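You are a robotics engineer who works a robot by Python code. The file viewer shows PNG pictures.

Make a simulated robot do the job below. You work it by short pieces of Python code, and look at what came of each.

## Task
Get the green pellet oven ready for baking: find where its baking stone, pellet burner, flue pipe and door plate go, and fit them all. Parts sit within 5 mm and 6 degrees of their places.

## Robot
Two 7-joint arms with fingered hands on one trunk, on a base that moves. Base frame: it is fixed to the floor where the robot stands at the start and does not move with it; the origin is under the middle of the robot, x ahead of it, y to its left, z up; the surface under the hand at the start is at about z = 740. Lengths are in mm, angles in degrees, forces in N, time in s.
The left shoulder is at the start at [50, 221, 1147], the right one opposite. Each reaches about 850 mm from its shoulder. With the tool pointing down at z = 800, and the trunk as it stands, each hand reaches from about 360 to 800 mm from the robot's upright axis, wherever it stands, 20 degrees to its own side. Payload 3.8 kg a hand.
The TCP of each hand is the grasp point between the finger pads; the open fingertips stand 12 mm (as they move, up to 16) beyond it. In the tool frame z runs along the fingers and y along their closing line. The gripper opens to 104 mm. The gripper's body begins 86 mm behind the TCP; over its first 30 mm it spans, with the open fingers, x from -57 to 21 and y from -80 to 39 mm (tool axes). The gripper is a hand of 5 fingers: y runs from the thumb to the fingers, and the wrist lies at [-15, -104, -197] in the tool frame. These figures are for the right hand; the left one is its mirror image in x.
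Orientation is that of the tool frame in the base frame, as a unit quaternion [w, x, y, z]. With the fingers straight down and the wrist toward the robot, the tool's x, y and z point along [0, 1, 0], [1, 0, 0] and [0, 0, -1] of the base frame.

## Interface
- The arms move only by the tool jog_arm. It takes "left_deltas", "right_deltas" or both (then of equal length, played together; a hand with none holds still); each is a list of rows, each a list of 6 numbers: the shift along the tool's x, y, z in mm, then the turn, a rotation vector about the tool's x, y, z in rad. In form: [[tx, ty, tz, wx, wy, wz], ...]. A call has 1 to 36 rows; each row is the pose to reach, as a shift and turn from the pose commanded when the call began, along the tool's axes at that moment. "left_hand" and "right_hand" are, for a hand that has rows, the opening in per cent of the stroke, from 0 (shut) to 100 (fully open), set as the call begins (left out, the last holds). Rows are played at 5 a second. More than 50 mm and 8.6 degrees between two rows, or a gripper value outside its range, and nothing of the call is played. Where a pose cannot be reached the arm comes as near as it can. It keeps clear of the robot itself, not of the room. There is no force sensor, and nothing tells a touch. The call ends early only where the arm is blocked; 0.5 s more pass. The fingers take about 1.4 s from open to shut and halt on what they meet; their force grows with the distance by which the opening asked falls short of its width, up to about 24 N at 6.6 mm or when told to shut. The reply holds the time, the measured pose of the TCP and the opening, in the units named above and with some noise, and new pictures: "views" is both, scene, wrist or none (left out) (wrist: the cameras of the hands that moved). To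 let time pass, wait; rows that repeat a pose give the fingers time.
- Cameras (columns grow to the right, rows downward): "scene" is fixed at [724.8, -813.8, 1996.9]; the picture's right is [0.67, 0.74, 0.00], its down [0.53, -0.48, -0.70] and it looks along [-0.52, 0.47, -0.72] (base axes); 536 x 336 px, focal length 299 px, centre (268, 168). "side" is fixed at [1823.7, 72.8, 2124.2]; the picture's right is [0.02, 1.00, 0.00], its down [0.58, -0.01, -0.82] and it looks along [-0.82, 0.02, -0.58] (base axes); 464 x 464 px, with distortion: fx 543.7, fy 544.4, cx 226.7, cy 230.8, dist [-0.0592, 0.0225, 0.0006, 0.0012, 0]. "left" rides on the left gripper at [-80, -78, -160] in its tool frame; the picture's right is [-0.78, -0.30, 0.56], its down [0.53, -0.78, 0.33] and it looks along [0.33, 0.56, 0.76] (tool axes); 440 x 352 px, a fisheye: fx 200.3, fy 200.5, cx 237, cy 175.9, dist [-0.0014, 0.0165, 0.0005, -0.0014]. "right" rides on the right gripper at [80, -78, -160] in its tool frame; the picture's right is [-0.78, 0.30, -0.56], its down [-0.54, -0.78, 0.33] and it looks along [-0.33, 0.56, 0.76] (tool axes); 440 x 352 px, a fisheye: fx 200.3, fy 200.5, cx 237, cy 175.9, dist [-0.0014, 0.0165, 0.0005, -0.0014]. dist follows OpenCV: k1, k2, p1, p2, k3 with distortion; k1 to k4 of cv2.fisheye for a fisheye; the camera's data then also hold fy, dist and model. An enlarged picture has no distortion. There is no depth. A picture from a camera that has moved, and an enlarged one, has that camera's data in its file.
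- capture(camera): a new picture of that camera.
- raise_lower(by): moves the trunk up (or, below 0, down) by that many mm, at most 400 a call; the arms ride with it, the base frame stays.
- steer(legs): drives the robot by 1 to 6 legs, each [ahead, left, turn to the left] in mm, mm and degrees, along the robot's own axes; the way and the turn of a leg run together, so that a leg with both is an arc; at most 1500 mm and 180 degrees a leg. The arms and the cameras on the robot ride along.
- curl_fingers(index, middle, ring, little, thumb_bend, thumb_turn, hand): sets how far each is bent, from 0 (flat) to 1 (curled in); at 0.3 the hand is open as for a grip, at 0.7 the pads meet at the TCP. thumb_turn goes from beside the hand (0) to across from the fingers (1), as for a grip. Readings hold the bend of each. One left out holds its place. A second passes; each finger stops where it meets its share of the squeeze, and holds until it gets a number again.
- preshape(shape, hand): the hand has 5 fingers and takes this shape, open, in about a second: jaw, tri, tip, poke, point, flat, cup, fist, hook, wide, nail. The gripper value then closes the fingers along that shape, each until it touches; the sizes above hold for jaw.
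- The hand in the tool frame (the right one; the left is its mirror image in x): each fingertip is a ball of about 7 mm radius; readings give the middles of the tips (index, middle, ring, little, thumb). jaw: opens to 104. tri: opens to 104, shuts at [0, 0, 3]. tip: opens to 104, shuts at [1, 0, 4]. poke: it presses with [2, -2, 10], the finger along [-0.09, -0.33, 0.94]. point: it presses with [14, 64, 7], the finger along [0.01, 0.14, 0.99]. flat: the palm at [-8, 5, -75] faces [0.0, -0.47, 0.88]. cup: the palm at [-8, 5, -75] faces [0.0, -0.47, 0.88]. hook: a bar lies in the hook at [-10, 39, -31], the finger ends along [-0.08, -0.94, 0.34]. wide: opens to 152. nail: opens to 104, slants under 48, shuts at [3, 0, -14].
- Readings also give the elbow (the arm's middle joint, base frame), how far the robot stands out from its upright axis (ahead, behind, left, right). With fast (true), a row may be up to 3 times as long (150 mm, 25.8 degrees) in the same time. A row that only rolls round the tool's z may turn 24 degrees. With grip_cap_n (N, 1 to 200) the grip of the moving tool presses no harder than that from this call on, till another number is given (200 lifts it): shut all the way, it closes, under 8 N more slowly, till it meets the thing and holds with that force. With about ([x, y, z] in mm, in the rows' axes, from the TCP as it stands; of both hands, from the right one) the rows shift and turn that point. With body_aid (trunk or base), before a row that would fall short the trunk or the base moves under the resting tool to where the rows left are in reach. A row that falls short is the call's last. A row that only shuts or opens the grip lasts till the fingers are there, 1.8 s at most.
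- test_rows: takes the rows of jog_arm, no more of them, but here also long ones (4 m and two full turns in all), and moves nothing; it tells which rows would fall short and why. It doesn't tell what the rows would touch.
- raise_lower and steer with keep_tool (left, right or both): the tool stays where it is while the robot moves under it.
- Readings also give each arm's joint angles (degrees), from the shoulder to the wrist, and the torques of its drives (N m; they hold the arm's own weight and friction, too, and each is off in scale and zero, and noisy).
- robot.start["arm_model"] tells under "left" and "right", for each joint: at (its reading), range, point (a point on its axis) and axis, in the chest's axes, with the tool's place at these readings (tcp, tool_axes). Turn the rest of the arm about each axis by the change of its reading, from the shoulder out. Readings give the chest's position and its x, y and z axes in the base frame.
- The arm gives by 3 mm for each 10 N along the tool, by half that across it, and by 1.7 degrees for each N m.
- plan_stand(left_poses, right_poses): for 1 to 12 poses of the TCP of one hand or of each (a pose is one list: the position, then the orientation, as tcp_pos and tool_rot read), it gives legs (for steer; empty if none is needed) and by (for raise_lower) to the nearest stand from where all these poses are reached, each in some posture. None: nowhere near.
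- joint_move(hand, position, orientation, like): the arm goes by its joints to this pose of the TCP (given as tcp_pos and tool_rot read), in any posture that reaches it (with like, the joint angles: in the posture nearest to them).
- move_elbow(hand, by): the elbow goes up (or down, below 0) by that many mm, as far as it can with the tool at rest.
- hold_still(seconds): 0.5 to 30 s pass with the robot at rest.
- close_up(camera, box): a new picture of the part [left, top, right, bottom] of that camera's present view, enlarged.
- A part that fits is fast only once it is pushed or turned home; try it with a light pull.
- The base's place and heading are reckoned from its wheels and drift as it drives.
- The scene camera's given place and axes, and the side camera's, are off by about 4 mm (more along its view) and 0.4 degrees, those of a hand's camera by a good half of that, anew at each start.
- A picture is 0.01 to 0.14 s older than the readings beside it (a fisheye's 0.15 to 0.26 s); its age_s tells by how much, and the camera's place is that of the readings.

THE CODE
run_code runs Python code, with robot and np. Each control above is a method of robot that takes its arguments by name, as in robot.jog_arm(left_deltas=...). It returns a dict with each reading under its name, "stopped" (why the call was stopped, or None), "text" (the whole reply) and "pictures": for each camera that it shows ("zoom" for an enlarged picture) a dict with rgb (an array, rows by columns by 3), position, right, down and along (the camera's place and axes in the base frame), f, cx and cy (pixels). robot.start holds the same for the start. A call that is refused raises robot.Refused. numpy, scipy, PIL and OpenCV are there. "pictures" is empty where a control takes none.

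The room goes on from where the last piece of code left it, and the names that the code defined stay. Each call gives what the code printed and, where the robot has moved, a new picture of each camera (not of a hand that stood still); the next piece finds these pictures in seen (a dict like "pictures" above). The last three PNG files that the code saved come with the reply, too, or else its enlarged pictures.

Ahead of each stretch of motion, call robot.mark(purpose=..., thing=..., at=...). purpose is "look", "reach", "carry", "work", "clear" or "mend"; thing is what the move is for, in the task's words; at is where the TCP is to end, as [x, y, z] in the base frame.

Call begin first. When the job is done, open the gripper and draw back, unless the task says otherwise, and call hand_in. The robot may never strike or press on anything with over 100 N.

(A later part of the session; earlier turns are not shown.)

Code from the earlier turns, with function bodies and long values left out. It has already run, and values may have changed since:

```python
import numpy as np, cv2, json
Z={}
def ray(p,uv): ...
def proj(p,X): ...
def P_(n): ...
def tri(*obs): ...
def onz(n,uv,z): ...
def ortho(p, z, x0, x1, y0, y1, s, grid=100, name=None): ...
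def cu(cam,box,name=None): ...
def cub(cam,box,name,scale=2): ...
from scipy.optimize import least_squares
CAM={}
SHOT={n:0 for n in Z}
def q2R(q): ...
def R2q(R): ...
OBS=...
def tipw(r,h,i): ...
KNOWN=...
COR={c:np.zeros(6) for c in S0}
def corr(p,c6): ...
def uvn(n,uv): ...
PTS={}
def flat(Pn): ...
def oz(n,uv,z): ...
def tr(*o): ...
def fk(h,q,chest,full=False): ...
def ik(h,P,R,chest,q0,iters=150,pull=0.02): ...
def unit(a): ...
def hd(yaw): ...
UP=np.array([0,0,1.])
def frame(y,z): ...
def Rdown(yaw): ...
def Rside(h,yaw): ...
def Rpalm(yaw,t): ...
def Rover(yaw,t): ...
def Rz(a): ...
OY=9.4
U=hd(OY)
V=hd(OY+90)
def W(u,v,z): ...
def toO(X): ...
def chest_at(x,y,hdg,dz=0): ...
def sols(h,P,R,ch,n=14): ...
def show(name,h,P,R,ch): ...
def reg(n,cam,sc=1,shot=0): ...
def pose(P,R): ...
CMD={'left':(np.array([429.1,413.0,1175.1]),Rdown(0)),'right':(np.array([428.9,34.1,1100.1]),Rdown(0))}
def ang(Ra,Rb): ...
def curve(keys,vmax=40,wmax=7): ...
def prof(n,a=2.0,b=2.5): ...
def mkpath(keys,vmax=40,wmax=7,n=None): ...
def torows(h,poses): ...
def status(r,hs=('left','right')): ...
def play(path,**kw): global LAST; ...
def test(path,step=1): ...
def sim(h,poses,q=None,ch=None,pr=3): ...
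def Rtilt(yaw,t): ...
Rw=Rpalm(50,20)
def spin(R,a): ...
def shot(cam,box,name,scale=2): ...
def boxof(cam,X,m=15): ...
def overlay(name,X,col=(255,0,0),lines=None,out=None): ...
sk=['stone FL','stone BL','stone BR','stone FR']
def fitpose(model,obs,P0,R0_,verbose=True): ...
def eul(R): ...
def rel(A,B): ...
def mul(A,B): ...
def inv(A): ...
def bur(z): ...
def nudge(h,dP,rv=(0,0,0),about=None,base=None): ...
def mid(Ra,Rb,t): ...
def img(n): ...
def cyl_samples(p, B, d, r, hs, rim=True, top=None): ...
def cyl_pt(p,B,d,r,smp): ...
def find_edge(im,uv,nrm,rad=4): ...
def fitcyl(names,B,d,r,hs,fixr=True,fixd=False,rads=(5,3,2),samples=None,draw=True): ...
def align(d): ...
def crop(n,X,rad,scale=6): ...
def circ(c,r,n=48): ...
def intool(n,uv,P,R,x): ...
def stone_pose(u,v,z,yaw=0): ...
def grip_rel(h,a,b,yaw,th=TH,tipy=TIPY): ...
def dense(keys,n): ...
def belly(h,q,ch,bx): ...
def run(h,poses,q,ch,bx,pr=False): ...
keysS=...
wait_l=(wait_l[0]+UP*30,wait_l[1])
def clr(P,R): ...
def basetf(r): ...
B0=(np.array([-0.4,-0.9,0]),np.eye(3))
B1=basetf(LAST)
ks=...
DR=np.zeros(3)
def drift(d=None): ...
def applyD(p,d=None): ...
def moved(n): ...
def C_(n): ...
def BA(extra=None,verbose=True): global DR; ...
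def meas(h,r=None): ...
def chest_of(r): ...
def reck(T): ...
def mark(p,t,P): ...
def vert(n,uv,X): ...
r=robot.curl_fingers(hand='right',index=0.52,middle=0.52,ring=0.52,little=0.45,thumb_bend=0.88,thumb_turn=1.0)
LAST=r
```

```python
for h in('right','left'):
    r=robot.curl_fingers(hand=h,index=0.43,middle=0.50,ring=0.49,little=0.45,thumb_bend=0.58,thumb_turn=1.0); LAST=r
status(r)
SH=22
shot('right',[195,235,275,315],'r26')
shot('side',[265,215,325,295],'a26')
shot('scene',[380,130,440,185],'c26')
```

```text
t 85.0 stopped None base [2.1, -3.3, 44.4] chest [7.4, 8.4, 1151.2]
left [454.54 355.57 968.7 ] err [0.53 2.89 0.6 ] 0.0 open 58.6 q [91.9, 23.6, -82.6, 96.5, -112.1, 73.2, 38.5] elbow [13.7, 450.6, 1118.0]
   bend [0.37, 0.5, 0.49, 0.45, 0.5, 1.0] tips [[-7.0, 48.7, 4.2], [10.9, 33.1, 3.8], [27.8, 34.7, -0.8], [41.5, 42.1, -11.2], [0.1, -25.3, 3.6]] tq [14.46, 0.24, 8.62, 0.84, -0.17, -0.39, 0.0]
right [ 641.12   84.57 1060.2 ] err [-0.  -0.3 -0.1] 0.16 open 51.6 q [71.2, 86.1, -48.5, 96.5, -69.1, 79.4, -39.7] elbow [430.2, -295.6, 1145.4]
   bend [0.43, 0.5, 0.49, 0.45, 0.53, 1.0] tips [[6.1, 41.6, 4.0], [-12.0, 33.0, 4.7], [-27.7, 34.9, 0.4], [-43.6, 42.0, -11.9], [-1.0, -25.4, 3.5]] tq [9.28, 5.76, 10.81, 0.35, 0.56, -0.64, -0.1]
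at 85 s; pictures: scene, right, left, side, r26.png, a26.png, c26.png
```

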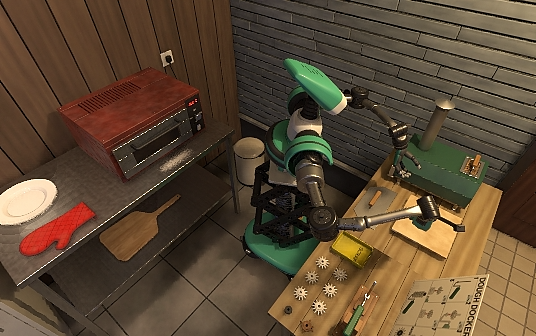

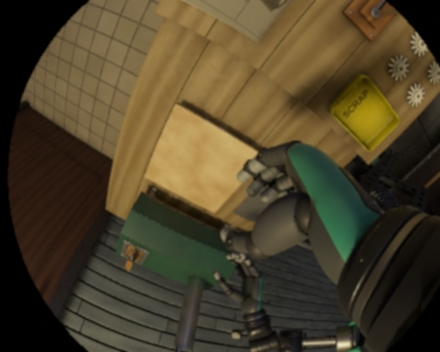

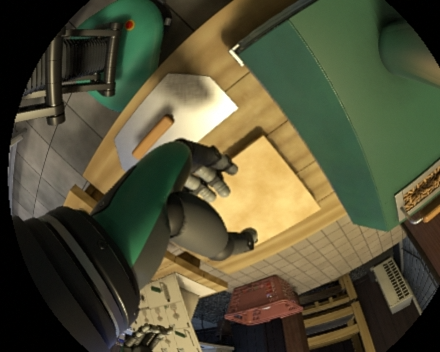

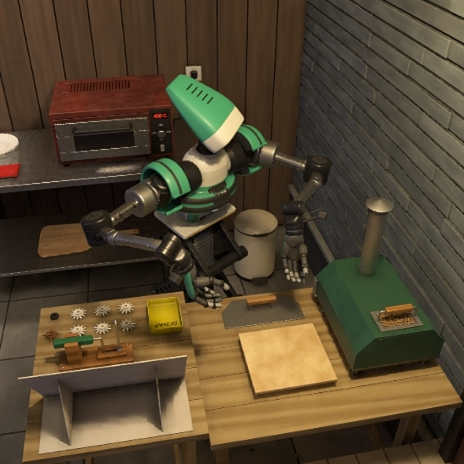

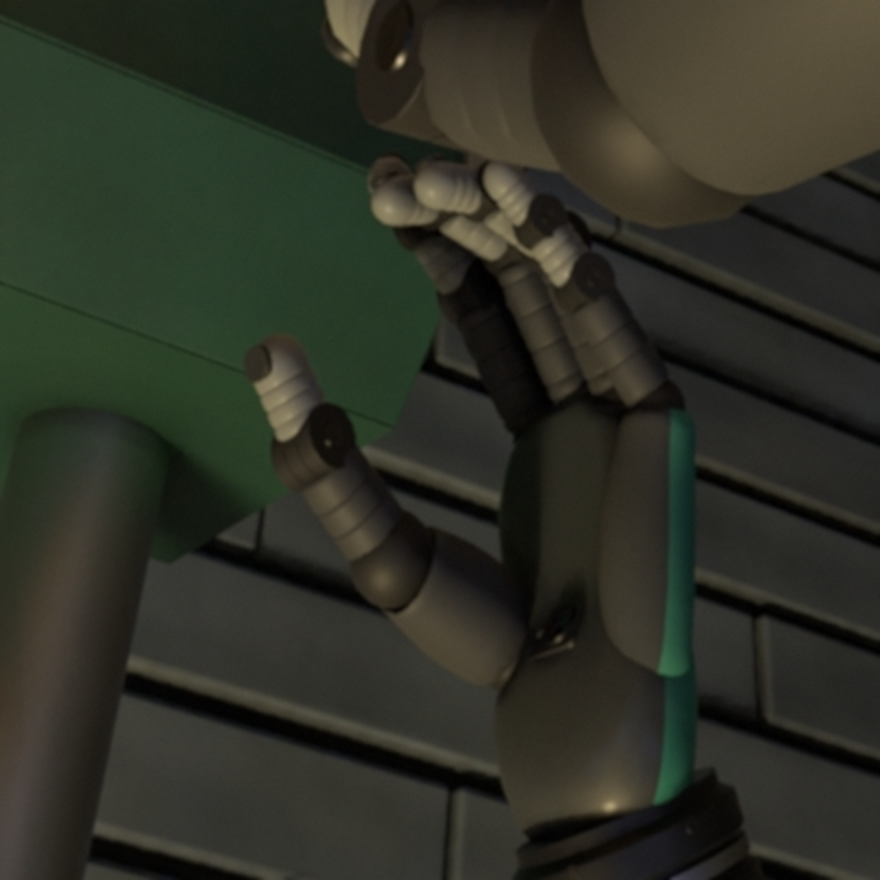

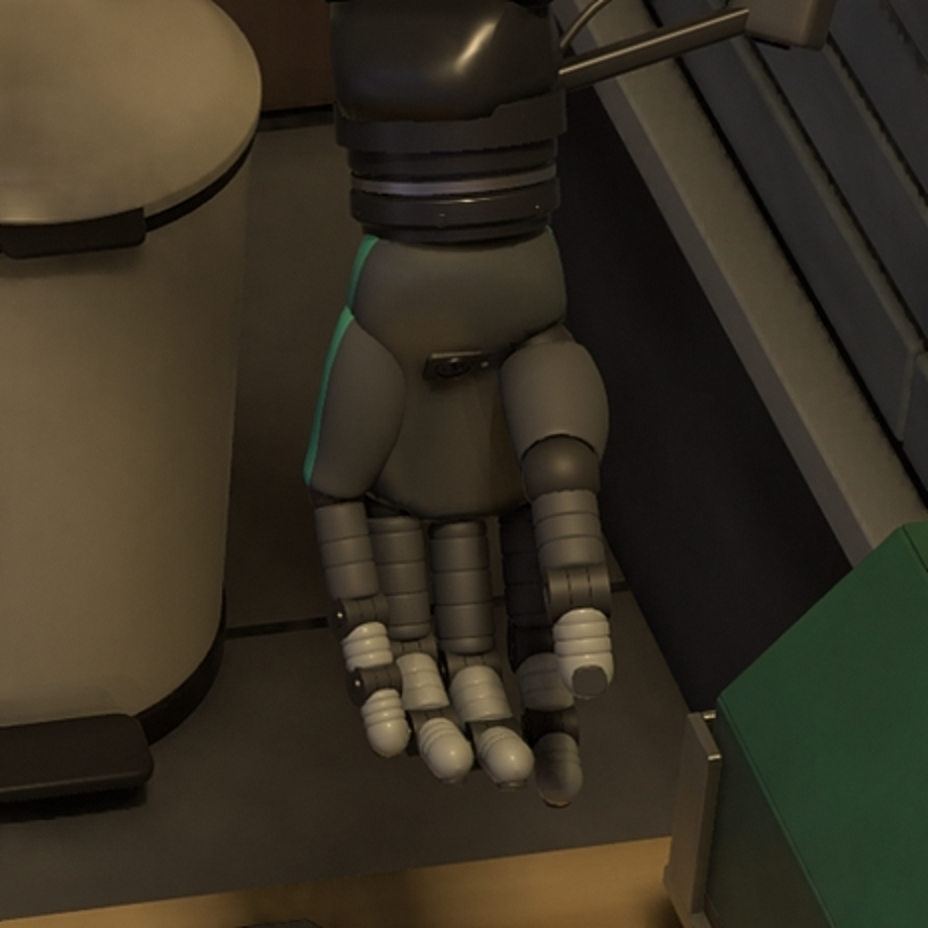

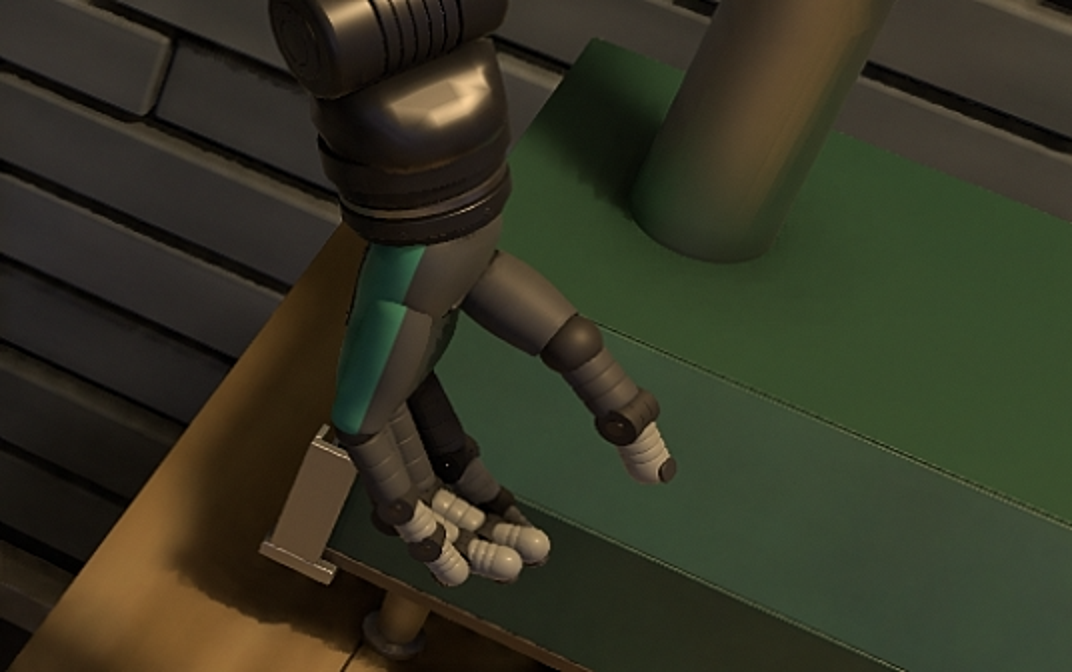

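```python
SC0=sum(PTS[k] for k in sk)/4; SY=0.32; print(toO(SC0))
S0p=(np.array([SC0[0],SC0[1],775.8]),Rz(OY+SY))
ST=10
def grip(h,th,dz=0,back=0):
    a,b,yaw=(-100,112,12) if h=='left' else (78,-106,78)
    R=Rpalm(yaw,th); tip=np.array([-6 if h=='left' else 6,33.2,4])
    return np.array([a,b,-ST-7+dz])-hd(yaw)*back-R@tip,R
pre={h:mul(S0p,grip(h,18,dz=6,back=44)) for h in CMD}
print({h:toO(pre[h][0]) for h in pre})
keys={'left':[(pre['left'][0]+UP*70-U*12,mid(CMD['left'][1],pre['left'][1],.8)),pre['left']],'right':[(pre['right'][0]+UP*90-U*22-V*10,mid(CMD['right'][1],pre['right'][1],.8)),pre['right']]}
path=mkpath(keys,vmax=32); print(len(path['left']))
SP=dense([S0p]+keysS[1:],14)
full={h:path[h][::3]+[mul(S0p,grip(h,18))]+[mul(s,grip(h,7)) for s in SP] for h in CMD}
test(full)
for h in CMD: sim(h,full[h],pr=2)
```

```text
[ 264.66 -330.4   775.72]
{'left': array([ 128.63, -232.84,  797.61]), 'right': array([ 329.77, -471.52,  797.61])}
11
left hand would fall short: row 12, 13, 14, 15 (row 12: joint 4 at its end (1 is at the shoulder); short by 5.0 mm and 0.0 degrees; another posture of the arm reaches the last pose; with body_aid the robot looks for a place from which the rows are in reach)
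left fingertips at the last pose, as now bent (base frame): [[88.0, 657.0, 781.0], [96.0, 640.0, 797.0], [98.0, 623.0, 795.0], [92.0, 605.0, 790.0], [97.0, 653.0, 854.0]]
right fingertips at the last pose, as now bent (base frame): [[303.0, 472.0, 787.0], [287.0, 473.0, 796.0], [269.0, 470.0, 795.0], [254.0, 458.0, 789.0], [298.0, 479.0, 854.0]]
0 [455. 353. 962.] [  93.   24.  -85.   97. -113.   71.   40.] [  22.  450. 1122.] 
2 [468. 363. 852.] [  88.   19.  -99.   91. -131.   58.   62.] [  40.  434. 1091.] 
4 [519. 381. 792.] [  85.    7. -106.   69. -129.   47.   61.] [  84.  393. 1070.] 
6 [506. 375. 857.] [  96.   12. -115.   86. -142.   45.   83.] [  70.  417. 1125.] 
8 [419. 388. 946.] [ 107.   31. -111.  113. -138.   54.   80.] [ -17.  466. 1175.] 
10 [294. 415. 971.] [ 106.   60. -108.  136. -139.   57.   71.] [-159.  482. 1161.] 
11 [231. 433. 976.] [  95.   78.  -97.  143. -137.   55.   59.] [-245.  455. 1138.] ('SHORT', 15, 2)
12 [171. 457. 978.] [  89.   97.  -91.  143. -129.   46.   44.] [-323.  400. 1146.] ('SHORT', 58, 7)
13 [118. 496. 977.] [  83.  110.  -87.  143. -114.   36.   25.] [-364.  347. 1167.] ('SHORT', 35, 4)
14 [ 76. 545. 974.] [ 80. 116. -85. 138. -94.  31.   1.] [-376.  324. 1179.] 
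16 [ 32. 634. 905.] [ 79. 109. -95. 116. -69.  24. -34.] [-360.  355. 1165.] 
18 [100. 645. 828.] [ 69.  90. -94. 106. -86.  13. -17.] [-303.  418. 1131.] 
0 [ 644.   89. 1052.] [ 71.  85. -49.  96. -70.  78. -40.] [ 428. -300. 1142.] 
2 [696. 149. 886.] [ 61.  70. -58.  81. -77.  58. -45.] [ 453. -243. 1084.] 
4 [717. 206. 792.] [ 61.  52. -62.  59. -80.  52. -53.] [ 460. -163. 1035.] 
6 [709. 195. 857.] [ 55.  61. -55.  71. -70.  48. -56.] [ 454. -212. 1048.] 
8 [622. 208. 946.] [ 59.  75. -56. 101. -80.  45. -29.] [ 445. -265. 1096.] 
10 [497. 235. 971.] [  60.   78.  -59.  126. -101.   44.    3.] [ 441. -275. 1106.] 
12 [374. 277. 978.] [  62.   63.  -62.  139. -127.   58.   32.] [ 460. -213. 1067.] 
14 [279. 365. 974.] [  75.   36.  -78.  130. -140.   69.   51.] [ 463.  -68. 1052.] 
16 [235. 454. 905.] [  89.   16. -100.  108. -145.   55.   67.] [ 431.   34. 1094.] 
18 [303. 465. 828.] [  86.   18. -108.   96. -149.   40.   66.] [ 436.   19. 1075.]
at 85 s; pictures: scene, side
```

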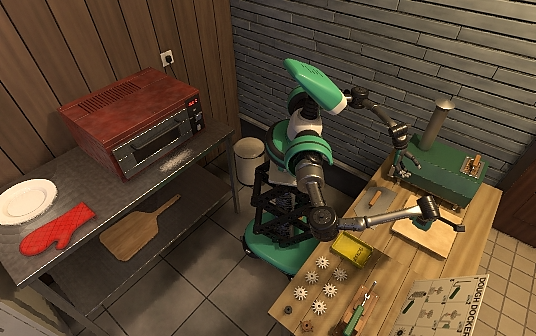

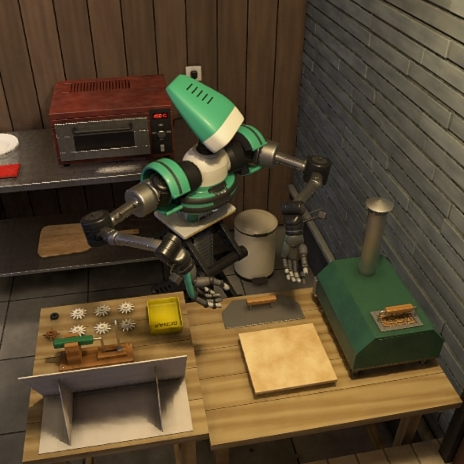

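```python
chN=chest_of(LAST)
qL=sim('left',full['left'][:6],pr=9); qR=sim('right',full['right'][:6],pr=9)
def flue_clear(s):
    x=s[1].T@(W(78.4,-1.5,s[0][2])-s[0]); return np.hypot(max(abs(x[0])-124.6,0),max(abs(x[1])-131.4,0))-29.6
for dz in (80,120):
    ch=(chN[0]+UP*dz,chN[1])
    keysS=[stone_pose(265,-331,790+dz),stone_pose(130,-285,952),stone_pose(-50,-200,960,-3),stone_pose(-125,-110,960,-3),stone_pose(-165,-15,925),stone_pose(-170,0,840),stone_pose(-100,0,812)]
    SP=dense(keysS,16); print(dz,[int(flue_clear(s)) for s in SP])
    QL,e1,b1=run('left',[mul(s,grip('left',7)) for s in SP]+[mul(stone_pose(120,0,812),grip('left',20))],qL,ch,np.zeros(3),dz==120)
    QR,e2,b2=run('right',[mul(s,grip('right',7)) for s in SP],qR,ch,np.zeros(3),dz==120)
    print('  L',QL.min(0).round(0),QL.max(0).round(0),round(e1),round(b1)); print('  R',QR.min(0).round(0),QR.max(0).round(0),round(e2),round(b2))
```

```text
0 [455. 353. 962.] [  93.   24.  -85.   97. -113.   71.   40.] [  22.  450. 1122.] 
5 [513. 378. 792.] [  89.    7. -118.   75. -148.   41.   87.] [  83.  399. 1086.] 
0 [ 644.   89. 1052.] [ 71.  85. -49.  96. -70.  78. -40.] [ 428. -300. 1142.] 
5 [717. 199. 792.] [ 53.  53. -54.  58. -67.  47. -67.] [ 450. -180. 1018.] 
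80 [177, 159, 143, 127, 109, 90, 71, 49, 24, 28, 55, 77, 90, 93, 73, 24]
  L [  59.    8. -130.   58. -154.    2. -102.] [100. 107. -83. 140.  -4.  54.  88.] 0 367
  R [  46.   10. -115.   61. -162.   34.  -64.] [ 88.  75. -55. 135. -68.  63.  82.] 0 308
120 [177, 155, 139, 122, 104, 86, 67, 44, 22, 31, 58, 79, 91, 94, 72, 24]
    [ 166. -225.  926.] [  91.    8. -118.   77. -146.   41.   87.] [-255. -131. 1218.]
    [ 122. -211.  945.] [  95.   17. -119.   92. -150.   45.   90.] [-284.  -95. 1236.]
    [  77. -196.  960.] [  96.   27. -118.  104. -153.   48.   90.] [-322.  -63. 1242.]
    [  32. -179.  968.] [  93.   38. -115.  114. -157.   51.   86.] [-372.  -37. 1233.]
    [ -14. -160.  972.] [  84.   50. -106.  122. -160.   52.   77.] [-437.  -23. 1207.]
    [ -57. -139.  974.] [  66.   62.  -89.  129. -160.   51.   64.] [-511.  -26. 1181.]
    [-100. -116.  976.] [  47.   72.  -70.  134. -158.   45.   55.] [-574.  -39. 1182.]
    [-142.  -90.  976.] [  30.   83.  -56.  136. -157.   36.   53.] [-617.  -48. 1218.]
    [-178.  -56.  976.] [  42.   94.  -70.  135. -156.   25.   55.] [-641.  -57. 1264.]
    [-207.  -16.  976.] [  52.  100.  -81.  131. -145.   16.   42.] [-661.  -72. 1285.]
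    [-232.   26.  973.] [  37.  104.  -68.  125. -127.    6.   26.] [-659.  -74. 1310.]
    [-253.   68.  960.] [  10.  108.  -48.  117. -116.   -5.   20.] [-633.  -62. 1334.]
    [-266.   96.  925.] [  -7.  105.  -36.  108. -119.  -11.   23.] [-616.  -48. 1317.]
    [-269.  103.  876.] [ -33.   97.  -12.  100. -128.  -11.   27.] [-617.  -44. 1268.]
    [-247.  108.  838.] [-65. 122.   0.  92. -86. -32.   8.] [-498.  -13. 1282.]
    [-199.  106.  828.] [-65. 133.   1.  89. -75. -35.   8.] [-440.  -18. 1296.]
    [ 29. 108. 828.] [ -65.  146.   20.   62. -148.   -9.  100.] [-372.  -39. 1311.]
    [ 337. -436.  926.] [ 53.  55. -55.  61. -68.  47. -64.] [  12. -773. 1145.]
    [ 293. -422.  945.] [ 51.  63. -57.  79. -72.  40. -52.] [   3. -808. 1161.]
    [ 248. -407.  960.] [ 50.  68. -60.  92. -79.  35. -39.] [  -4. -829. 1178.]
    [ 203. -390.  968.] [ 51.  71. -63. 103. -90.  31. -24.] [  -8. -840. 1188.]
    [ 156. -372.  972.] [  50.   72.  -65.  113. -106.   30.   -6.] [ -11. -844. 1190.]
    [ 108. -354.  974.] [  47.   71.  -64.  121. -124.   33.   12.] [ -12. -842. 1181.]
    [  61. -334.  976.] [  41.   67.  -61.  127. -139.   40.   25.] [ -16. -832. 1157.]
    [  18. -309.  976.] [  33.   58.  -55.  131. -149.   50.   29.] [ -28. -811. 1113.]
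    [ -18. -276.  976.] [  33.   48.  -58.  131. -156.   58.   32.] [ -34. -773. 1078.]
    [ -48. -236.  976.] [  50.   42.  -75.  127. -160.   60.   45.] [  -2. -720. 1094.]
    [ -71. -192.  973.] [  71.   33.  -95.  120. -159.   58.   62.] [  31. -649. 1143.]
    [ -86. -146.  960.] [  82.   22. -106.  110. -157.   53.   72.] [  33. -585. 1179.]
    [ -95. -115.  925.] [  84.   13. -112.  100. -159.   47.   79.] [  17. -544. 1184.]
    [ -98. -108.  876.] [  81.    8. -117.   92. -163.   43.   85.] [   1. -527. 1167.]
    [ -76. -102.  838.] [  70.   10. -109.   83. -163.   38.   74.] [ -13. -546. 1119.]
    [ -28. -105.  828.] [  57.   15.  -91.   78. -162.   34.   49.] [ -29. -583. 1076.]
  L [ -65.    8. -119.   62. -160.  -35.    8.] [ 96. 146.  20. 136. -75.  52. 100.] 261 367
  R [  33.    8. -117.   61. -163.   30.  -64.] [ 84.  72. -55. 131. -68.  60.  85.] 23 310
at 85 s; pictures: none, as the robot has not moved
```

```python
YL,YR=12,78
def grip(h,th,dz=0,back=0):
    a,b,yaw=(-100,112,YL) if h=='left' else (78,-106,YR)
    R=Rpalm(yaw,th); tip=np.array([-6 if h=='left' else 6,33.2,4])
    return np.array([a,b,-ST-7+dz])-hd(yaw)*back-R@tip,R
keysS=[S0p,stone_pose(255,-333,850),stone_pose(130,-285,945),stone_pose(-50,-203,960),stone_pose(-125,-115,960),stone_pose(-165,-15,925),stone_pose(-170,0,840),stone_pose(-100,0,812)]
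SP=dense(keysS,20); print([int(flue_clear(s)) for s in SP])
def wd(h,T,ch):
    w=T[0]+T[1]@np.array([15 if h=='left' else -15,-104,-197.]); s=ch[0]+ch[1]@np.array([39.7,221 if h=='left' else -221,0]); return np.linalg.norm(w-s)
for (yl,yr,th) in [(12,78,7),(7,85,10)]:
  YL,YR=yl,yr
  for back,turn,dz in [(0,0,0),(0,5,0),(50,0,0),(50,0,-60),(70,4,-60)]:
    c=mul((-back*hd(44)+UP*dz,Rz(turn)),chN)
    QL,e1,b1=run('left',[mul(s,grip('left',th)) for s in SP]+[mul(stone_pose(120,0,812),grip('left',20))],LAST['left_joint angles'],c,-back*hd(44))
    QR,e2,b2=run('right',[mul(s,grip('right',th)) for s in SP],LAST['right_joint angles'],c,-back*hd(44))
    print((yl,yr,th),back,turn,dz,[round(min(wd(h,mul(s,grip(h,th)),c) for s in SP)) for h in CMD]); print('  L',QL.min(0).round(0),QL.max(0).round(0),round(e1),round(b1)); print('  R',QR.min(0).round(0),QR.max(0).round(0),round(e2),round(b2))
  full={h:path[h][::3]+[mul(S0p,grip(h,18))]+[mul(s,grip(h,th)) for s in SP] for h in CMD}
  test(full)
```

```text
[177, 179, 174, 160, 146, 131, 114, 98, 81, 63, 41, 25, 34, 56, 73, 86, 92, 94, 67, 24]
(12, 78, 7) 0 0 0 [229, 279]
  L [  63.    9. -114.   69. -150.   12.  -42.] [106. 115. -78. 143. -62.  57.  83.] 68 359
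  R [  54.   13. -111.   58. -152.   40.  -67.] [ 92.  78. -58. 138. -65.  67.  77.] 0 318
(12, 78, 7) 0 5 0 [246, 259]
  L [  67.    2. -113.   62. -148.   16.  -35.] [106. 106. -82. 143. -70.  55.  78.] 22 359
  R [  50.   18. -112.   64. -154.   38.  -69.] [ 93.  88. -59. 142. -57.  69.  80.] 0 318
(12, 78, 7) 50 0 0 [276, 327]
  L [  74.    5. -108.   47. -143.   16.  -34.] [104. 104. -90. 139. -68.  53.  71.] 0 392
  R [  63.   13. -107.   33. -145.   34.  -76.] [ 88.  69. -54. 128. -68.  62.  65.] 0 368
(12, 78, 7) 50 0 -60 [274, 324]
  L [  80.    9. -102.   54. -139.   25.  -27.] [107. 105. -87. 139. -74.  58.  64.] 0 403
  R [  65.   15. -102.   47. -137.   40.  -64.] [ 92.  69. -54. 129. -72.  67.  59.] 0 368
(12, 78, 7) 70 4 -60 [307, 328]
  L [  80.   -0.  -99.   31. -134.   28.  -24.] [106.  94. -86. 132. -76.  56.  58.] 0 380
  R [  64.   20. -100.   44. -137.   40.  -66.] [ 90.  73. -54. 128. -70.  66.  58.] 0 387
left hand would fall short: row 15, 16, 17, 18, 19 (row 15: joint 4 at its end (1 is at the shoulder); short by 10.0 mm and 0.0 degrees; another posture of the arm reaches the last pose; with body_aid the robot looks for a place from which the rows are in reach)
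left fingertips at the last pose, as now bent (base frame): [[88.0, 657.0, 781.0], [96.0, 640.0, 797.0], [98.0, 623.0, 795.0], [92.0, 605.0, 790.0], [97.0, 653.0, 854.0]]
right fingertips at the last pose, as now bent (base frame): [[303.0, 472.0, 787.0], [287.0, 473.0, 796.0], [269.0, 470.0, 795.0], [254.0, 458.0, 789.0], [298.0, 479.0, 854.0]]
(7, 85, 10) 0 0 0 [242, 294]
  L [  69.   12. -106.   67. -144.   20.  -47.] [102. 113. -82. 143. -61.  56.  66.] 33 376
  R [  58.   17. -102.   50. -141.   38.  -74.] [ 83.  76. -57. 135. -67.  66.  54.] 0 340
(7, 85, 10) 0 5 0 [260, 274]
  L [  74.    5. -105.   60. -141.   23.  -42.] [102. 104. -90. 142. -66.  54.  63.] 0 376
  R [  54.   24. -101.   57. -144.   40.  -74.] [ 83.  86. -58. 139. -60.  68.  57.] 0 340
(7, 85, 10) 50 0 0 [290, 343]
  L [  74.    7. -100.   44. -136.   23.  -42.] [ 99. 103. -89. 136. -63.  53.  56.] 0 394
  R [  68.   16.  -98.   15. -135.   36.  -87.] [ 82.  67. -54. 125. -71.  64.  43.] 7 385
(7, 85, 10) 50 0 -60 [290, 342]
  L [  80.   10.  -96.   51. -133.   31.  -35.] [103. 103. -83. 136. -68.  59.  51.] 0 410
  R [  71.   17.  -94.   33. -128.   42.  -75.] [ 89.  67. -54. 125. -74.  67.  41.] 0 387
(7, 85, 10) 70 4 -60 [323, 346]
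  L [  79.    0.  -93.   24. -127.   34.  -33.] [102.  92. -82. 129. -71.  57.  45.] 0 381
  R [  72.   22.  -92.   27. -128.   42.  -78.] [ 88.  71. -54. 124. -72.  67.  40.] 0 405
left hand would fall short: row 16, 17 (row 16: joint 4 at its end (1 is at the shoulder); short by 28.0 mm and 0.0 degrees; another posture of the arm reaches the last pose; with body_aid the robot looks for a place from which the rows are in reach)
left fingertips at the last pose, as now bent (base frame): [[87.0, 656.0, 781.0], [94.0, 640.0, 797.0], [95.0, 622.0, 795.0], [87.0, 605.0, 791.0], [100.0, 653.0, 854.0]]
right fingertips at the last pose, as now bent (base frame): [[304.0, 471.0, 787.0], [287.0, 471.0, 796.0], [270.0, 466.0, 795.0], [256.0, 451.0, 790.0], [297.0, 481.0, 854.0]]
at 85 s; pictures: scene, side
```

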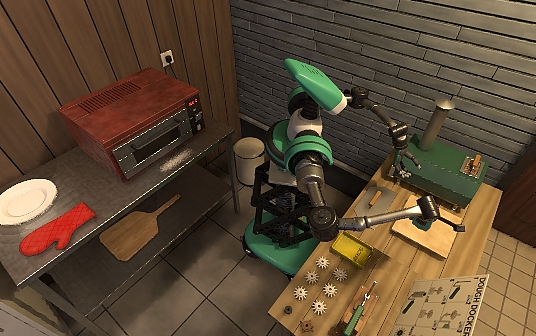

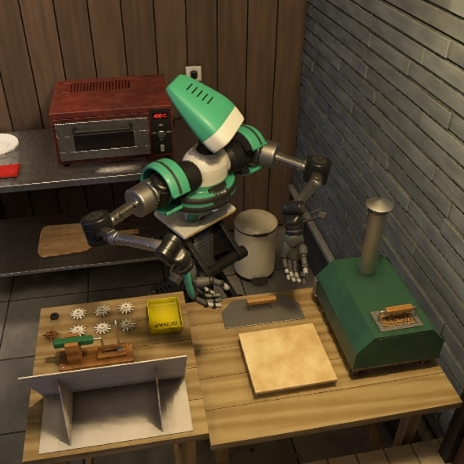

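```python
YL,YR=12,78
mark('reach','baking stone',pre['left'][0])
r=robot.steer(legs=[[-60,0,3]]); LAST=r; print(r['stopped'],r['robot x, y, heading'])
r=robot.raise_lower(by=-60); LAST=r
for h in CMD: CMD[h]=meas(h)
status(r); print(r['chest axes'],r['stands out'])
SH=30
shot('left',[160,35,360,250],'l30')
shot('right',[100,90,275,260],'r30')
for n in['l30','r30']: print(dict(zip(ks,overlay(n,[PTS[k] for k in ks]).round(0).tolist())))
```

```text
None [-43.9, -47.1, 47.4]
t 87.9 stopped None base [-43.7, -46.9, 47.4] chest [-18.6, -18.5, 1086.3]
left [390.53 334.91 910.6 ] err [0. 0. 0.] 0.0 open 52.2 q [88.5, 23.4, -72.9, 101.9, -118.2, 81.7, 38.8] elbow [-37.6, 419.9, 1017.6]
   bend [0.43, 0.5, 0.49, 0.45, 0.51, 1.0] tips [[-7.0, 42.3, 3.9], [10.9, 33.1, 3.8], [27.8, 34.7, -0.8], [41.5, 42.1, -11.2], [0.1, -25.3, 3.6]] tq [13.91, 0.47, 8.04, 1.71, -0.32, -0.45, 0.05]
right [ 592.53   75.66 1002.9 ] err [0. 0. 0.] 0.0 open 51.6 q [51.6, 92.4, -25.5, 101.0, -64.7, 77.3, -40.0] elbow [401.4, -319.6, 1094.8]
   bend [0.43, 0.5, 0.49, 0.45, 0.53, 1.0] tips [[6.1, 41.6, 4.0], [-12.0, 33.0, 4.7], [-27.7, 34.9, 0.4], [-43.6, 42.0, -11.9], [-1.0, -25.4, 3.5]] tq [8.27, 9.15, 10.55, -1.16, 0.51, -0.78, -0.25]
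[[0.656, 0.7216, -0.2212], [-0.7399, 0.6727, 0.0], [0.1488, 0.1636, 0.9752]] [598.0, 361.0, 377.0, 570.0]
{'stone FL': [502.0, 611.0], 'stone BL': [660.0, 830.0], 'stone BR': [368.0, 948.0], 'stone FR': [161.0, 807.0], 'door BL': [423.0, 510.0], 'door SL': [339.0, 393.0], 'door TL': [181.0, 359.0], 'shoulder FR': [526.0, 386.0], 'top FR': [890.0, 295.0], 'bottom BR': [739.0, 815.0], 'shoulder BR': [819.0, 927.0]}
{'stone FL': [518.0, 626.0], 'stone BL': [160.0, 447.0], 'stone BR': [295.0, 82.0], 'stone FR': [746.0, 386.0], 'door BL': [605.0, 623.0], 'door SL': [689.0, 668.0], 'door TL': [786.0, 670.0], 'shoulder FR': [621.0, 853.0], 'top FR': [564.0, 968.0], 'bottom BR': [141.0, 520.0], 'shoulder BR': [51.0, 613.0]}
at 88 s; pictures: scene, right, left, side, l30.png, r30.png
```

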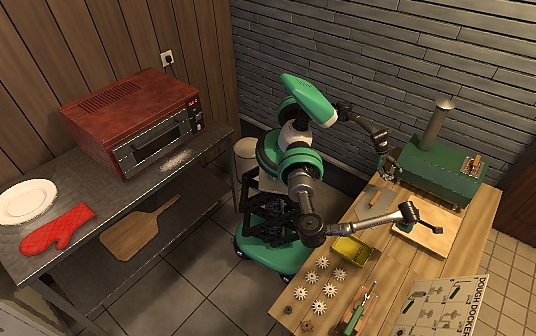

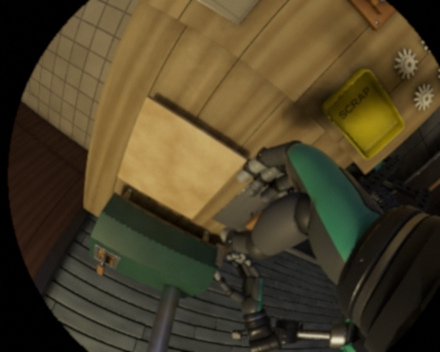

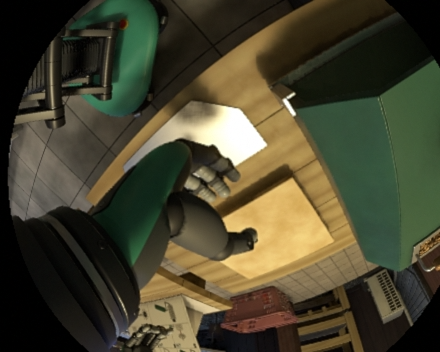

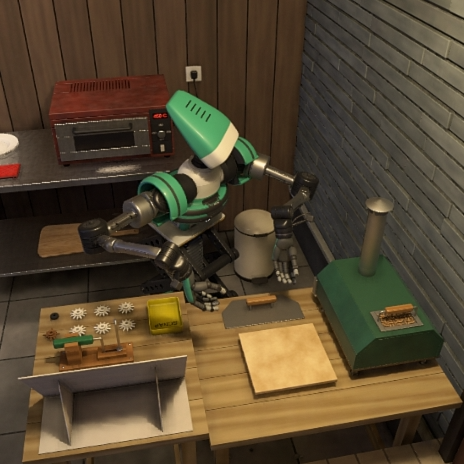

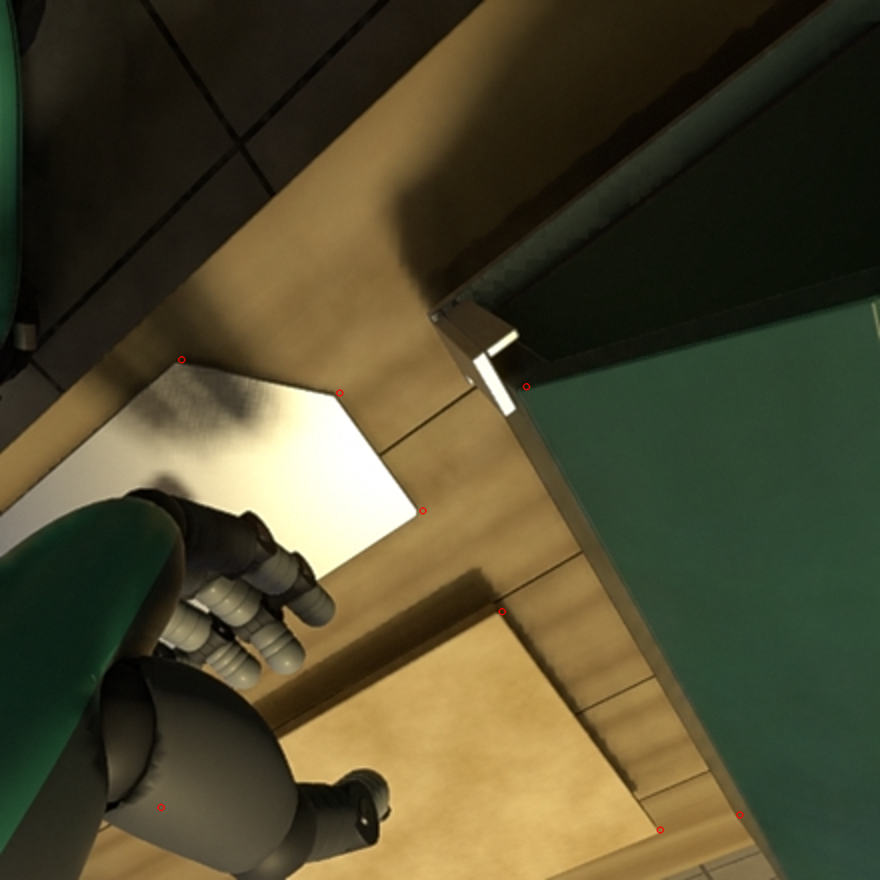

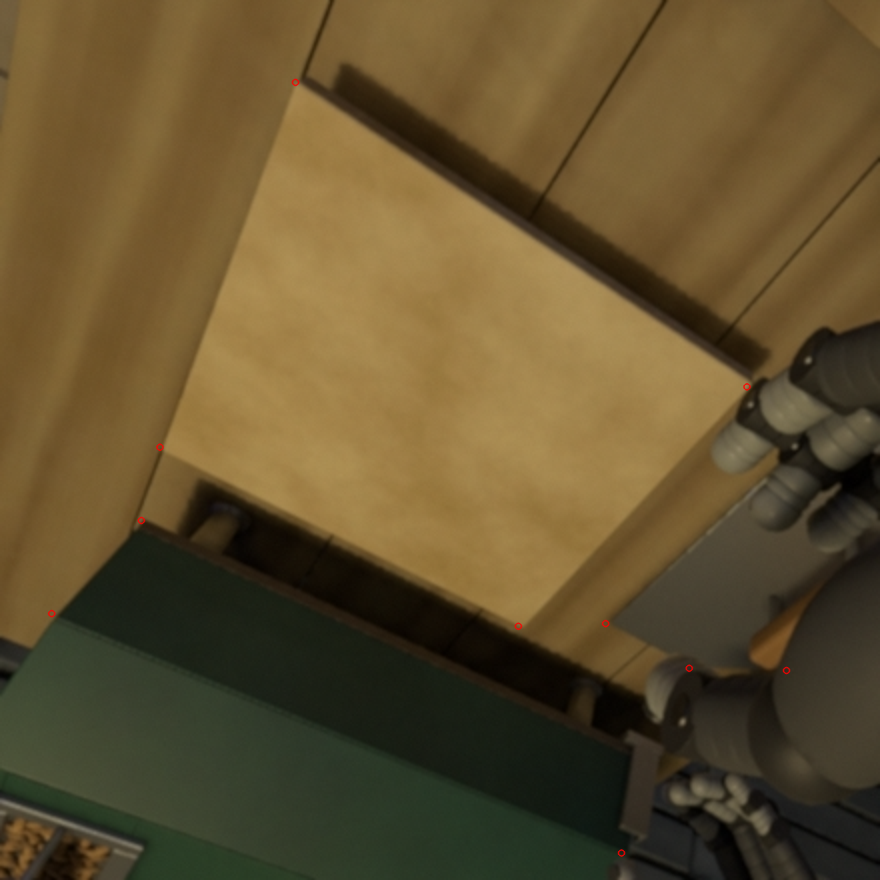

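```python
for n in list(Z):
    if n in CAM and CAM[n] in('left','right') and 20<=SHOT[n]<30:
        Z[n]=applyD(Z[n]); SHOT[n]-=100
for k,o in {'stone FL':[('l30',(497,613)),('r30',(521,627))],'stone BL':[('l30',(659,832)),('r30',(163,449))],'stone BR':[('r30',(299,82))],'stone FR':[('r30',(750,386))],'door BL':[('l30',(419,513)),('r30',(610,623))],'door SL':[('l30',(336,396))],'door TL':[('l30',(177,362))],'shoulder FR':[('l30',(520,388))],'bottom BR':[('r30',(143,519))],'shoulder BR':[('r30',(54,616))]}.items(): OBS[k]+=o
BA(flat,False); print(COR)
for h in CMD: CMD[h]=meas(h)
SC0=sum(PTS[k] for k in sk)/4; print([toO(PTS[k]) for k in sk])
print('bottom',vert('r30',(304,73),PTS['stone BR']),vert('r30',(752,376),PTS['stone FR']),vert('l30',(490,603),PTS['stone FL']))
S0p=(SC0,Rz(OY+SY))
pre={h:mul(S0p,grip(h,18,dz=6,back=44)) for h in CMD}
keys={'left':[(pre['left'][0]+UP*45-U*16,mid(CMD['left'][1],pre['left'][1],.8)),pre['left']],'right':[(pre['right'][0]+UP*70-U*30-V*12,mid(CMD['right'][1],pre['right'][1],.8)),pre['right']]}
path=mkpath(keys,vmax=32); print(len(path['left']))
keysS=[S0p,stone_pose(255,-333,850),stone_pose(130,-285,945),stone_pose(-50,-203,960),stone_pose(-125,-115,960),stone_pose(-165,-15,925),stone_pose(-170,0,840),stone_pose(-100,0,812)]
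SP=dense(keysS,22)
full={h:path[h][::3]+[mul(S0p,grip(h,18))]+[mul(s,grip(h,7)) for s in SP] for h in CMD}
test(full); c=chest_of(LAST)
print([round(min(wd(h,T,c) for T in full[h])) for h in CMD])
for h in CMD: sim(h,full[h],pr=4)
```

```text
res bottom BR a4 2.2
  res bottom BR c5 1.8
  res stone FL l24 1.3
  res stone FL r24 1.7
  res door BR c2 1.3
  res burner FR c1 1.4
drift [ 1.63  0.05 -0.67]
{'scene': array([-1.17,  0.51, -0.14,  0.16, -0.37,  0.25]), 'right': array([-3.3 ,  0.34, -5.06, -0.11, -0.13,  0.14]), 'left': array([ 0.6 ,  0.1 ,  0.45,  0.12,  0.15, -0.04]), 'side': array([ 1.73, -0.78, -1.69, -0.08, -0.03, -0.07])}
[array([ 139.34, -199.76,  776.35]), array([ 388.02, -198.32,  776.7 ]), array([ 390.13, -461.09,  775.67]), array([ 140.86, -462.39,  776.14])]
bottom 767.9442588452232 766.8140432748955 765.8240716795399
11
every row is in reach
left fingertips at the last pose, as now bent (base frame): [[87.0, 650.0, 785.0], [94.0, 635.0, 794.0], [97.0, 617.0, 792.0], [90.0, 600.0, 787.0], [96.0, 647.0, 851.0]]
right fingertips at the last pose, as now bent (base frame): [[300.0, 468.0, 786.0], [283.0, 469.0, 795.0], [266.0, 466.0, 793.0], [251.0, 453.0, 788.0], [294.0, 475.0, 852.0]]
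[271, 298]
0 [395. 339. 908.] [  91.   24.  -76.  101. -117.   79.   40.] [ -32.  424. 1029.] 
4 [519. 381. 792.] [  91.    1.  -95.   60. -122.   52.   45.] [  60.  354. 1016.] 
8 [480. 379. 904.] [ 108.   15. -103.   87. -126.   51.   65.] [  10.  405. 1095.] 
12 [339. 409. 966.] [ 114.   44.  -99.  119. -123.   58.   62.] [-131.  451. 1117.] 
16 [185. 452. 976.] [ 110.   80.  -91.  139. -114.   55.   42.] [-307.  410. 1086.] 
20 [ 70. 561. 971.] [103. 102. -86. 128. -88.  47.   0.] [-389.  335. 1080.] 
24 [ 30. 634. 857.] [ 89.  98. -93. 110. -75.  30. -26.] [-376.  350. 1080.] 
26 [100. 645. 828.] [ 84.  85. -90. 104. -87.  27. -13.] [-328.  395. 1060.] 
0 [598.  82. 997.] [ 51.  91. -25. 100. -66.  78. -39.] [ 403. -320. 1088.] 
4 [717. 206. 792.] [ 63.  49. -40.  57. -94.  66. -49.] [ 442. -158.  965.] 
8 [683. 199. 904.] [ 58.  63. -35.  80. -83.  62. -40.] [ 439. -224.  991.] 
12 [542. 229. 966.] [ 58.  73. -37. 112. -91.  58.  -9.] [ 432. -263. 1023.] 
16 [388. 272. 976.] [  66.   63.  -46.  133. -113.   66.   24.] [ 446. -213. 1003.] 
20 [273. 381. 971.] [  86.   34.  -70.  123. -129.   73.   46.] [ 443.  -53. 1012.] 
24 [233. 454. 857.] [  96.   19.  -99.  105. -140.   53.   64.] [ 415.   19. 1042.] 
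26 [303. 465. 828.] [  96.   24. -102.   98. -136.   42.   56.] [ 426.    0. 1039.]
at 88 s; pictures: scene, side
```

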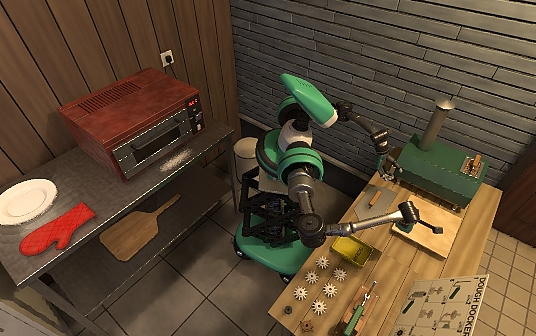

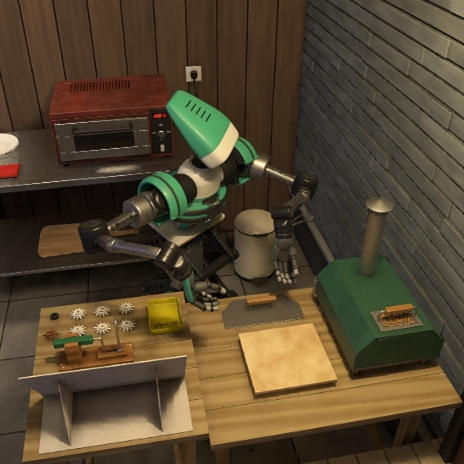

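```python
HS=[('iMCP',-6,22,-85,11),('mMCP',11,26,-80,12),('rMCP',28,22,-82,12),('lMCP',45,15,-88,12),('mPIP',11,55,-37,9),('mDIP',11,46,-10,8),('tip',11,33,4,7),('lPIP',44,42,-50,9),('back',0,0,-108,18),('back',35,-2,-108,20),('back',15,-30,-128,30),('flange',15,-65,-147,42),('wrist',15,-104,-197,48),('cam',-85,-86,-171,24),('thumb',0,-30,-10,10),('tCMC',-5,-34,-95,18)]
def sdbox(p,lo,hi):
    q=np.maximum(np.array(lo)-p,p-np.array(hi)); return np.linalg.norm(np.maximum(q,0))+min(q.max(),0)
def sdoven(p):
    d1=sdbox(p,(0,-148,794),(379,148,930)); d2=((abs(p[1])-148)*61+(p[2]-869)*52)/np.hypot(61,52); return max(d1,d2)
def sdsign(p):
    a=np.array([312,801.]); t=unit([151,263]); w=np.array([p[0],p[2]])-a; s=np.clip(w@t,0,304); return np.hypot(np.linalg.norm(w-s*t)-3,max(p[1]+665,0))
OBST={'oven':sdoven,'sill':lambda p:sdbox(p,(-17,-153,790),(0,153,800)),'guide':lambda p:sdbox(np.array([p[0],abs(p[1]),p[2]]),(-15,135,795),(18,153,866)),'flue':lambda p:max(np.hypot(p[0]-78.4,p[1]+1.5)-(43 if p[2]>1180 else 30),p[2]-1225),'handle':lambda p:sdbox(p,(10,-406,743),(34,-297,794)),'door':lambda p:sdbox(p,(-59,-496,740),(79,-205,743)),'table':lambda p:sdbox(p,(-81,-600,700),(530,173,740)),'table2':lambda p:sdbox(p,(-82,-1100,760),(520,-620,797)),'sign':sdsign,'wall':lambda p:250-p[1]}
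def clear(h,poses,skip=(),lim=25,model=None):
    best={}
    for i,(P,R) in enumerate(poses):
        for nm,x,y,z,rad in (model or HS):
            p=toO(P+R@np.array([x if h=='left' else -x,y,z]))
            for k,f in OBST.items():
                if k in skip: continue
                d=f(p)-rad
                if d<best.get(k,(1e9,))[0]: best[k]=(round(float(d),1),nm,i)
    print(h,{k:v for k,v in best.items() if v[0]<lim})
for h in CMD:
    clear(h,path[h]); clear(h,[mul(S0p,grip(h,18,-1.5,b)) for b in (34,20,0)]); clear(h,[mul(S0p,grip(h,7,6))]); clear(h,[mul(s,grip(h,7)) for s in dense(keysS,50)[1:]])
```

```text
left {'handle': (12.7, 'lMCP', 10), 'door': (5.2, 'mPIP', 10), 'table': (8.2, 'mPIP', 10)}
left {'handle': (15.5, 'back', 0), 'door': (3.6, 'mPIP', 0), 'table': (0.7, 'mPIP', 2)}
left {'oven': (20.4, 'cam', 0), 'guide': (21.0, 'cam', 0), 'handle': (22.4, 'back', 0), 'table': (-0.4, 'mPIP', 0)}
left {'table': (10.7, 'mPIP', 0)}
right {'table': (8.2, 'mPIP', 10), 'sign': (18.6, 'cam', 9)}
right {'table': (0.7, 'mPIP', 2)}
right {'table': (-0.4, 'mPIP', 0)}
right {'oven': (19.2, 'thumb', 48), 'sill': (14.6, 'tip', 48), 'guide': (18.0, 'thumb', 48), 'table': (10.7, 'mPIP', 0)}
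at 88 s; pictures: none, as the robot has not moved
```

```python
mark('reach','baking stone',mul(S0p,grip('left',18))[0])
r=play(path)
SH=31
shot('left',[170,110,300,240],'l31')
shot('right',[170,110,300,240],'r31')
shot('side',[225,345,285,405],'a31')
def tipsW(h): 
    P,R=meas(h); return np.array([P+R@np.array(t) for t in LAST[h+'_fingertips']])
for h in CMD: print(h,[toO(t).round(1) for t in tipsW(h)])
edge=[S0p[0]+S0p[1]@np.array([a,b,z]) for z in(0,-10) for a,b in[(-124.5,131.4),(-124.5,40),(124.5,-131.4),(0,-131.4)]]
for n,h in[('l31','left'),('r31','right'),('a31','right')]:
    overlay(n,tipsW(h)); overlay(n,edge,(0,255,255),[(0,1),(4,5)] if h=='left' else [(2,3),(6,7)])
```

```text
t 90.9 stopped None base [-43.7, -46.9, 47.4] chest [-18.1, -18.1, 1086.2]
left [477.85 364.38 795.4 ] err [ 0.09 -0.03 -2.63] 0.2 open 52.2 q [80.3, 9.1, -81.1, 76.4, -137.4, 63.7, 46.4] elbow [15.3, 373.8, 968.6]
   bend [0.43, 0.5, 0.49, 0.45, 0.51, 1.0] tips [[-7.0, 42.3, 3.9], [10.9, 33.1, 3.8], [27.8, 34.7, -0.8], [41.5, 42.1, -11.2], [0.1, -25.3, 3.6]] tq [15.29, -1.49, 7.58, 3.25, -0.27, -0.41, 0.02]
right [716.51 164.06 794.9 ] err [ 1.33  2.28 -3.13] 0.4 open 51.6 q [56.7, 55.3, -35.2, 63.0, -91.3, 67.3, -51.0] elbow [437.8, -187.4, 965.1]
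   bend [0.43, 0.5, 0.49, 0.45, 0.53, 1.0] tips [[6.1, 41.6, 4.0], [-12.0, 33.0, 4.7], [-27.7, 34.9, 0.4], [-43.6, 42.0, -11.9], [-1.0, -25.4, 3.5]] tq [13.91, 8.68, 9.12, 5.05, 0.7, -0.58, -0.12]
left [array([ 118., -228.,  754.]), array([ 124.5, -244.9,  762.7]), array([ 123.5, -262.5,  762.6]), array([ 114.5, -278.5,  758.8]), array([ 139.6, -230.5,  818.3])]
right [array([ 335.4, -479.5,  754.1]), array([ 318.4, -472.7,  762.1]), array([ 302.1, -474.2,  761.7]), array([ 283.7, -484.7,  758.8]), array([ 332.7, -458.3,  818. ])]
at 91 s; pictures: scene, right, left, side, l31.png, r31.png, a31.png
```

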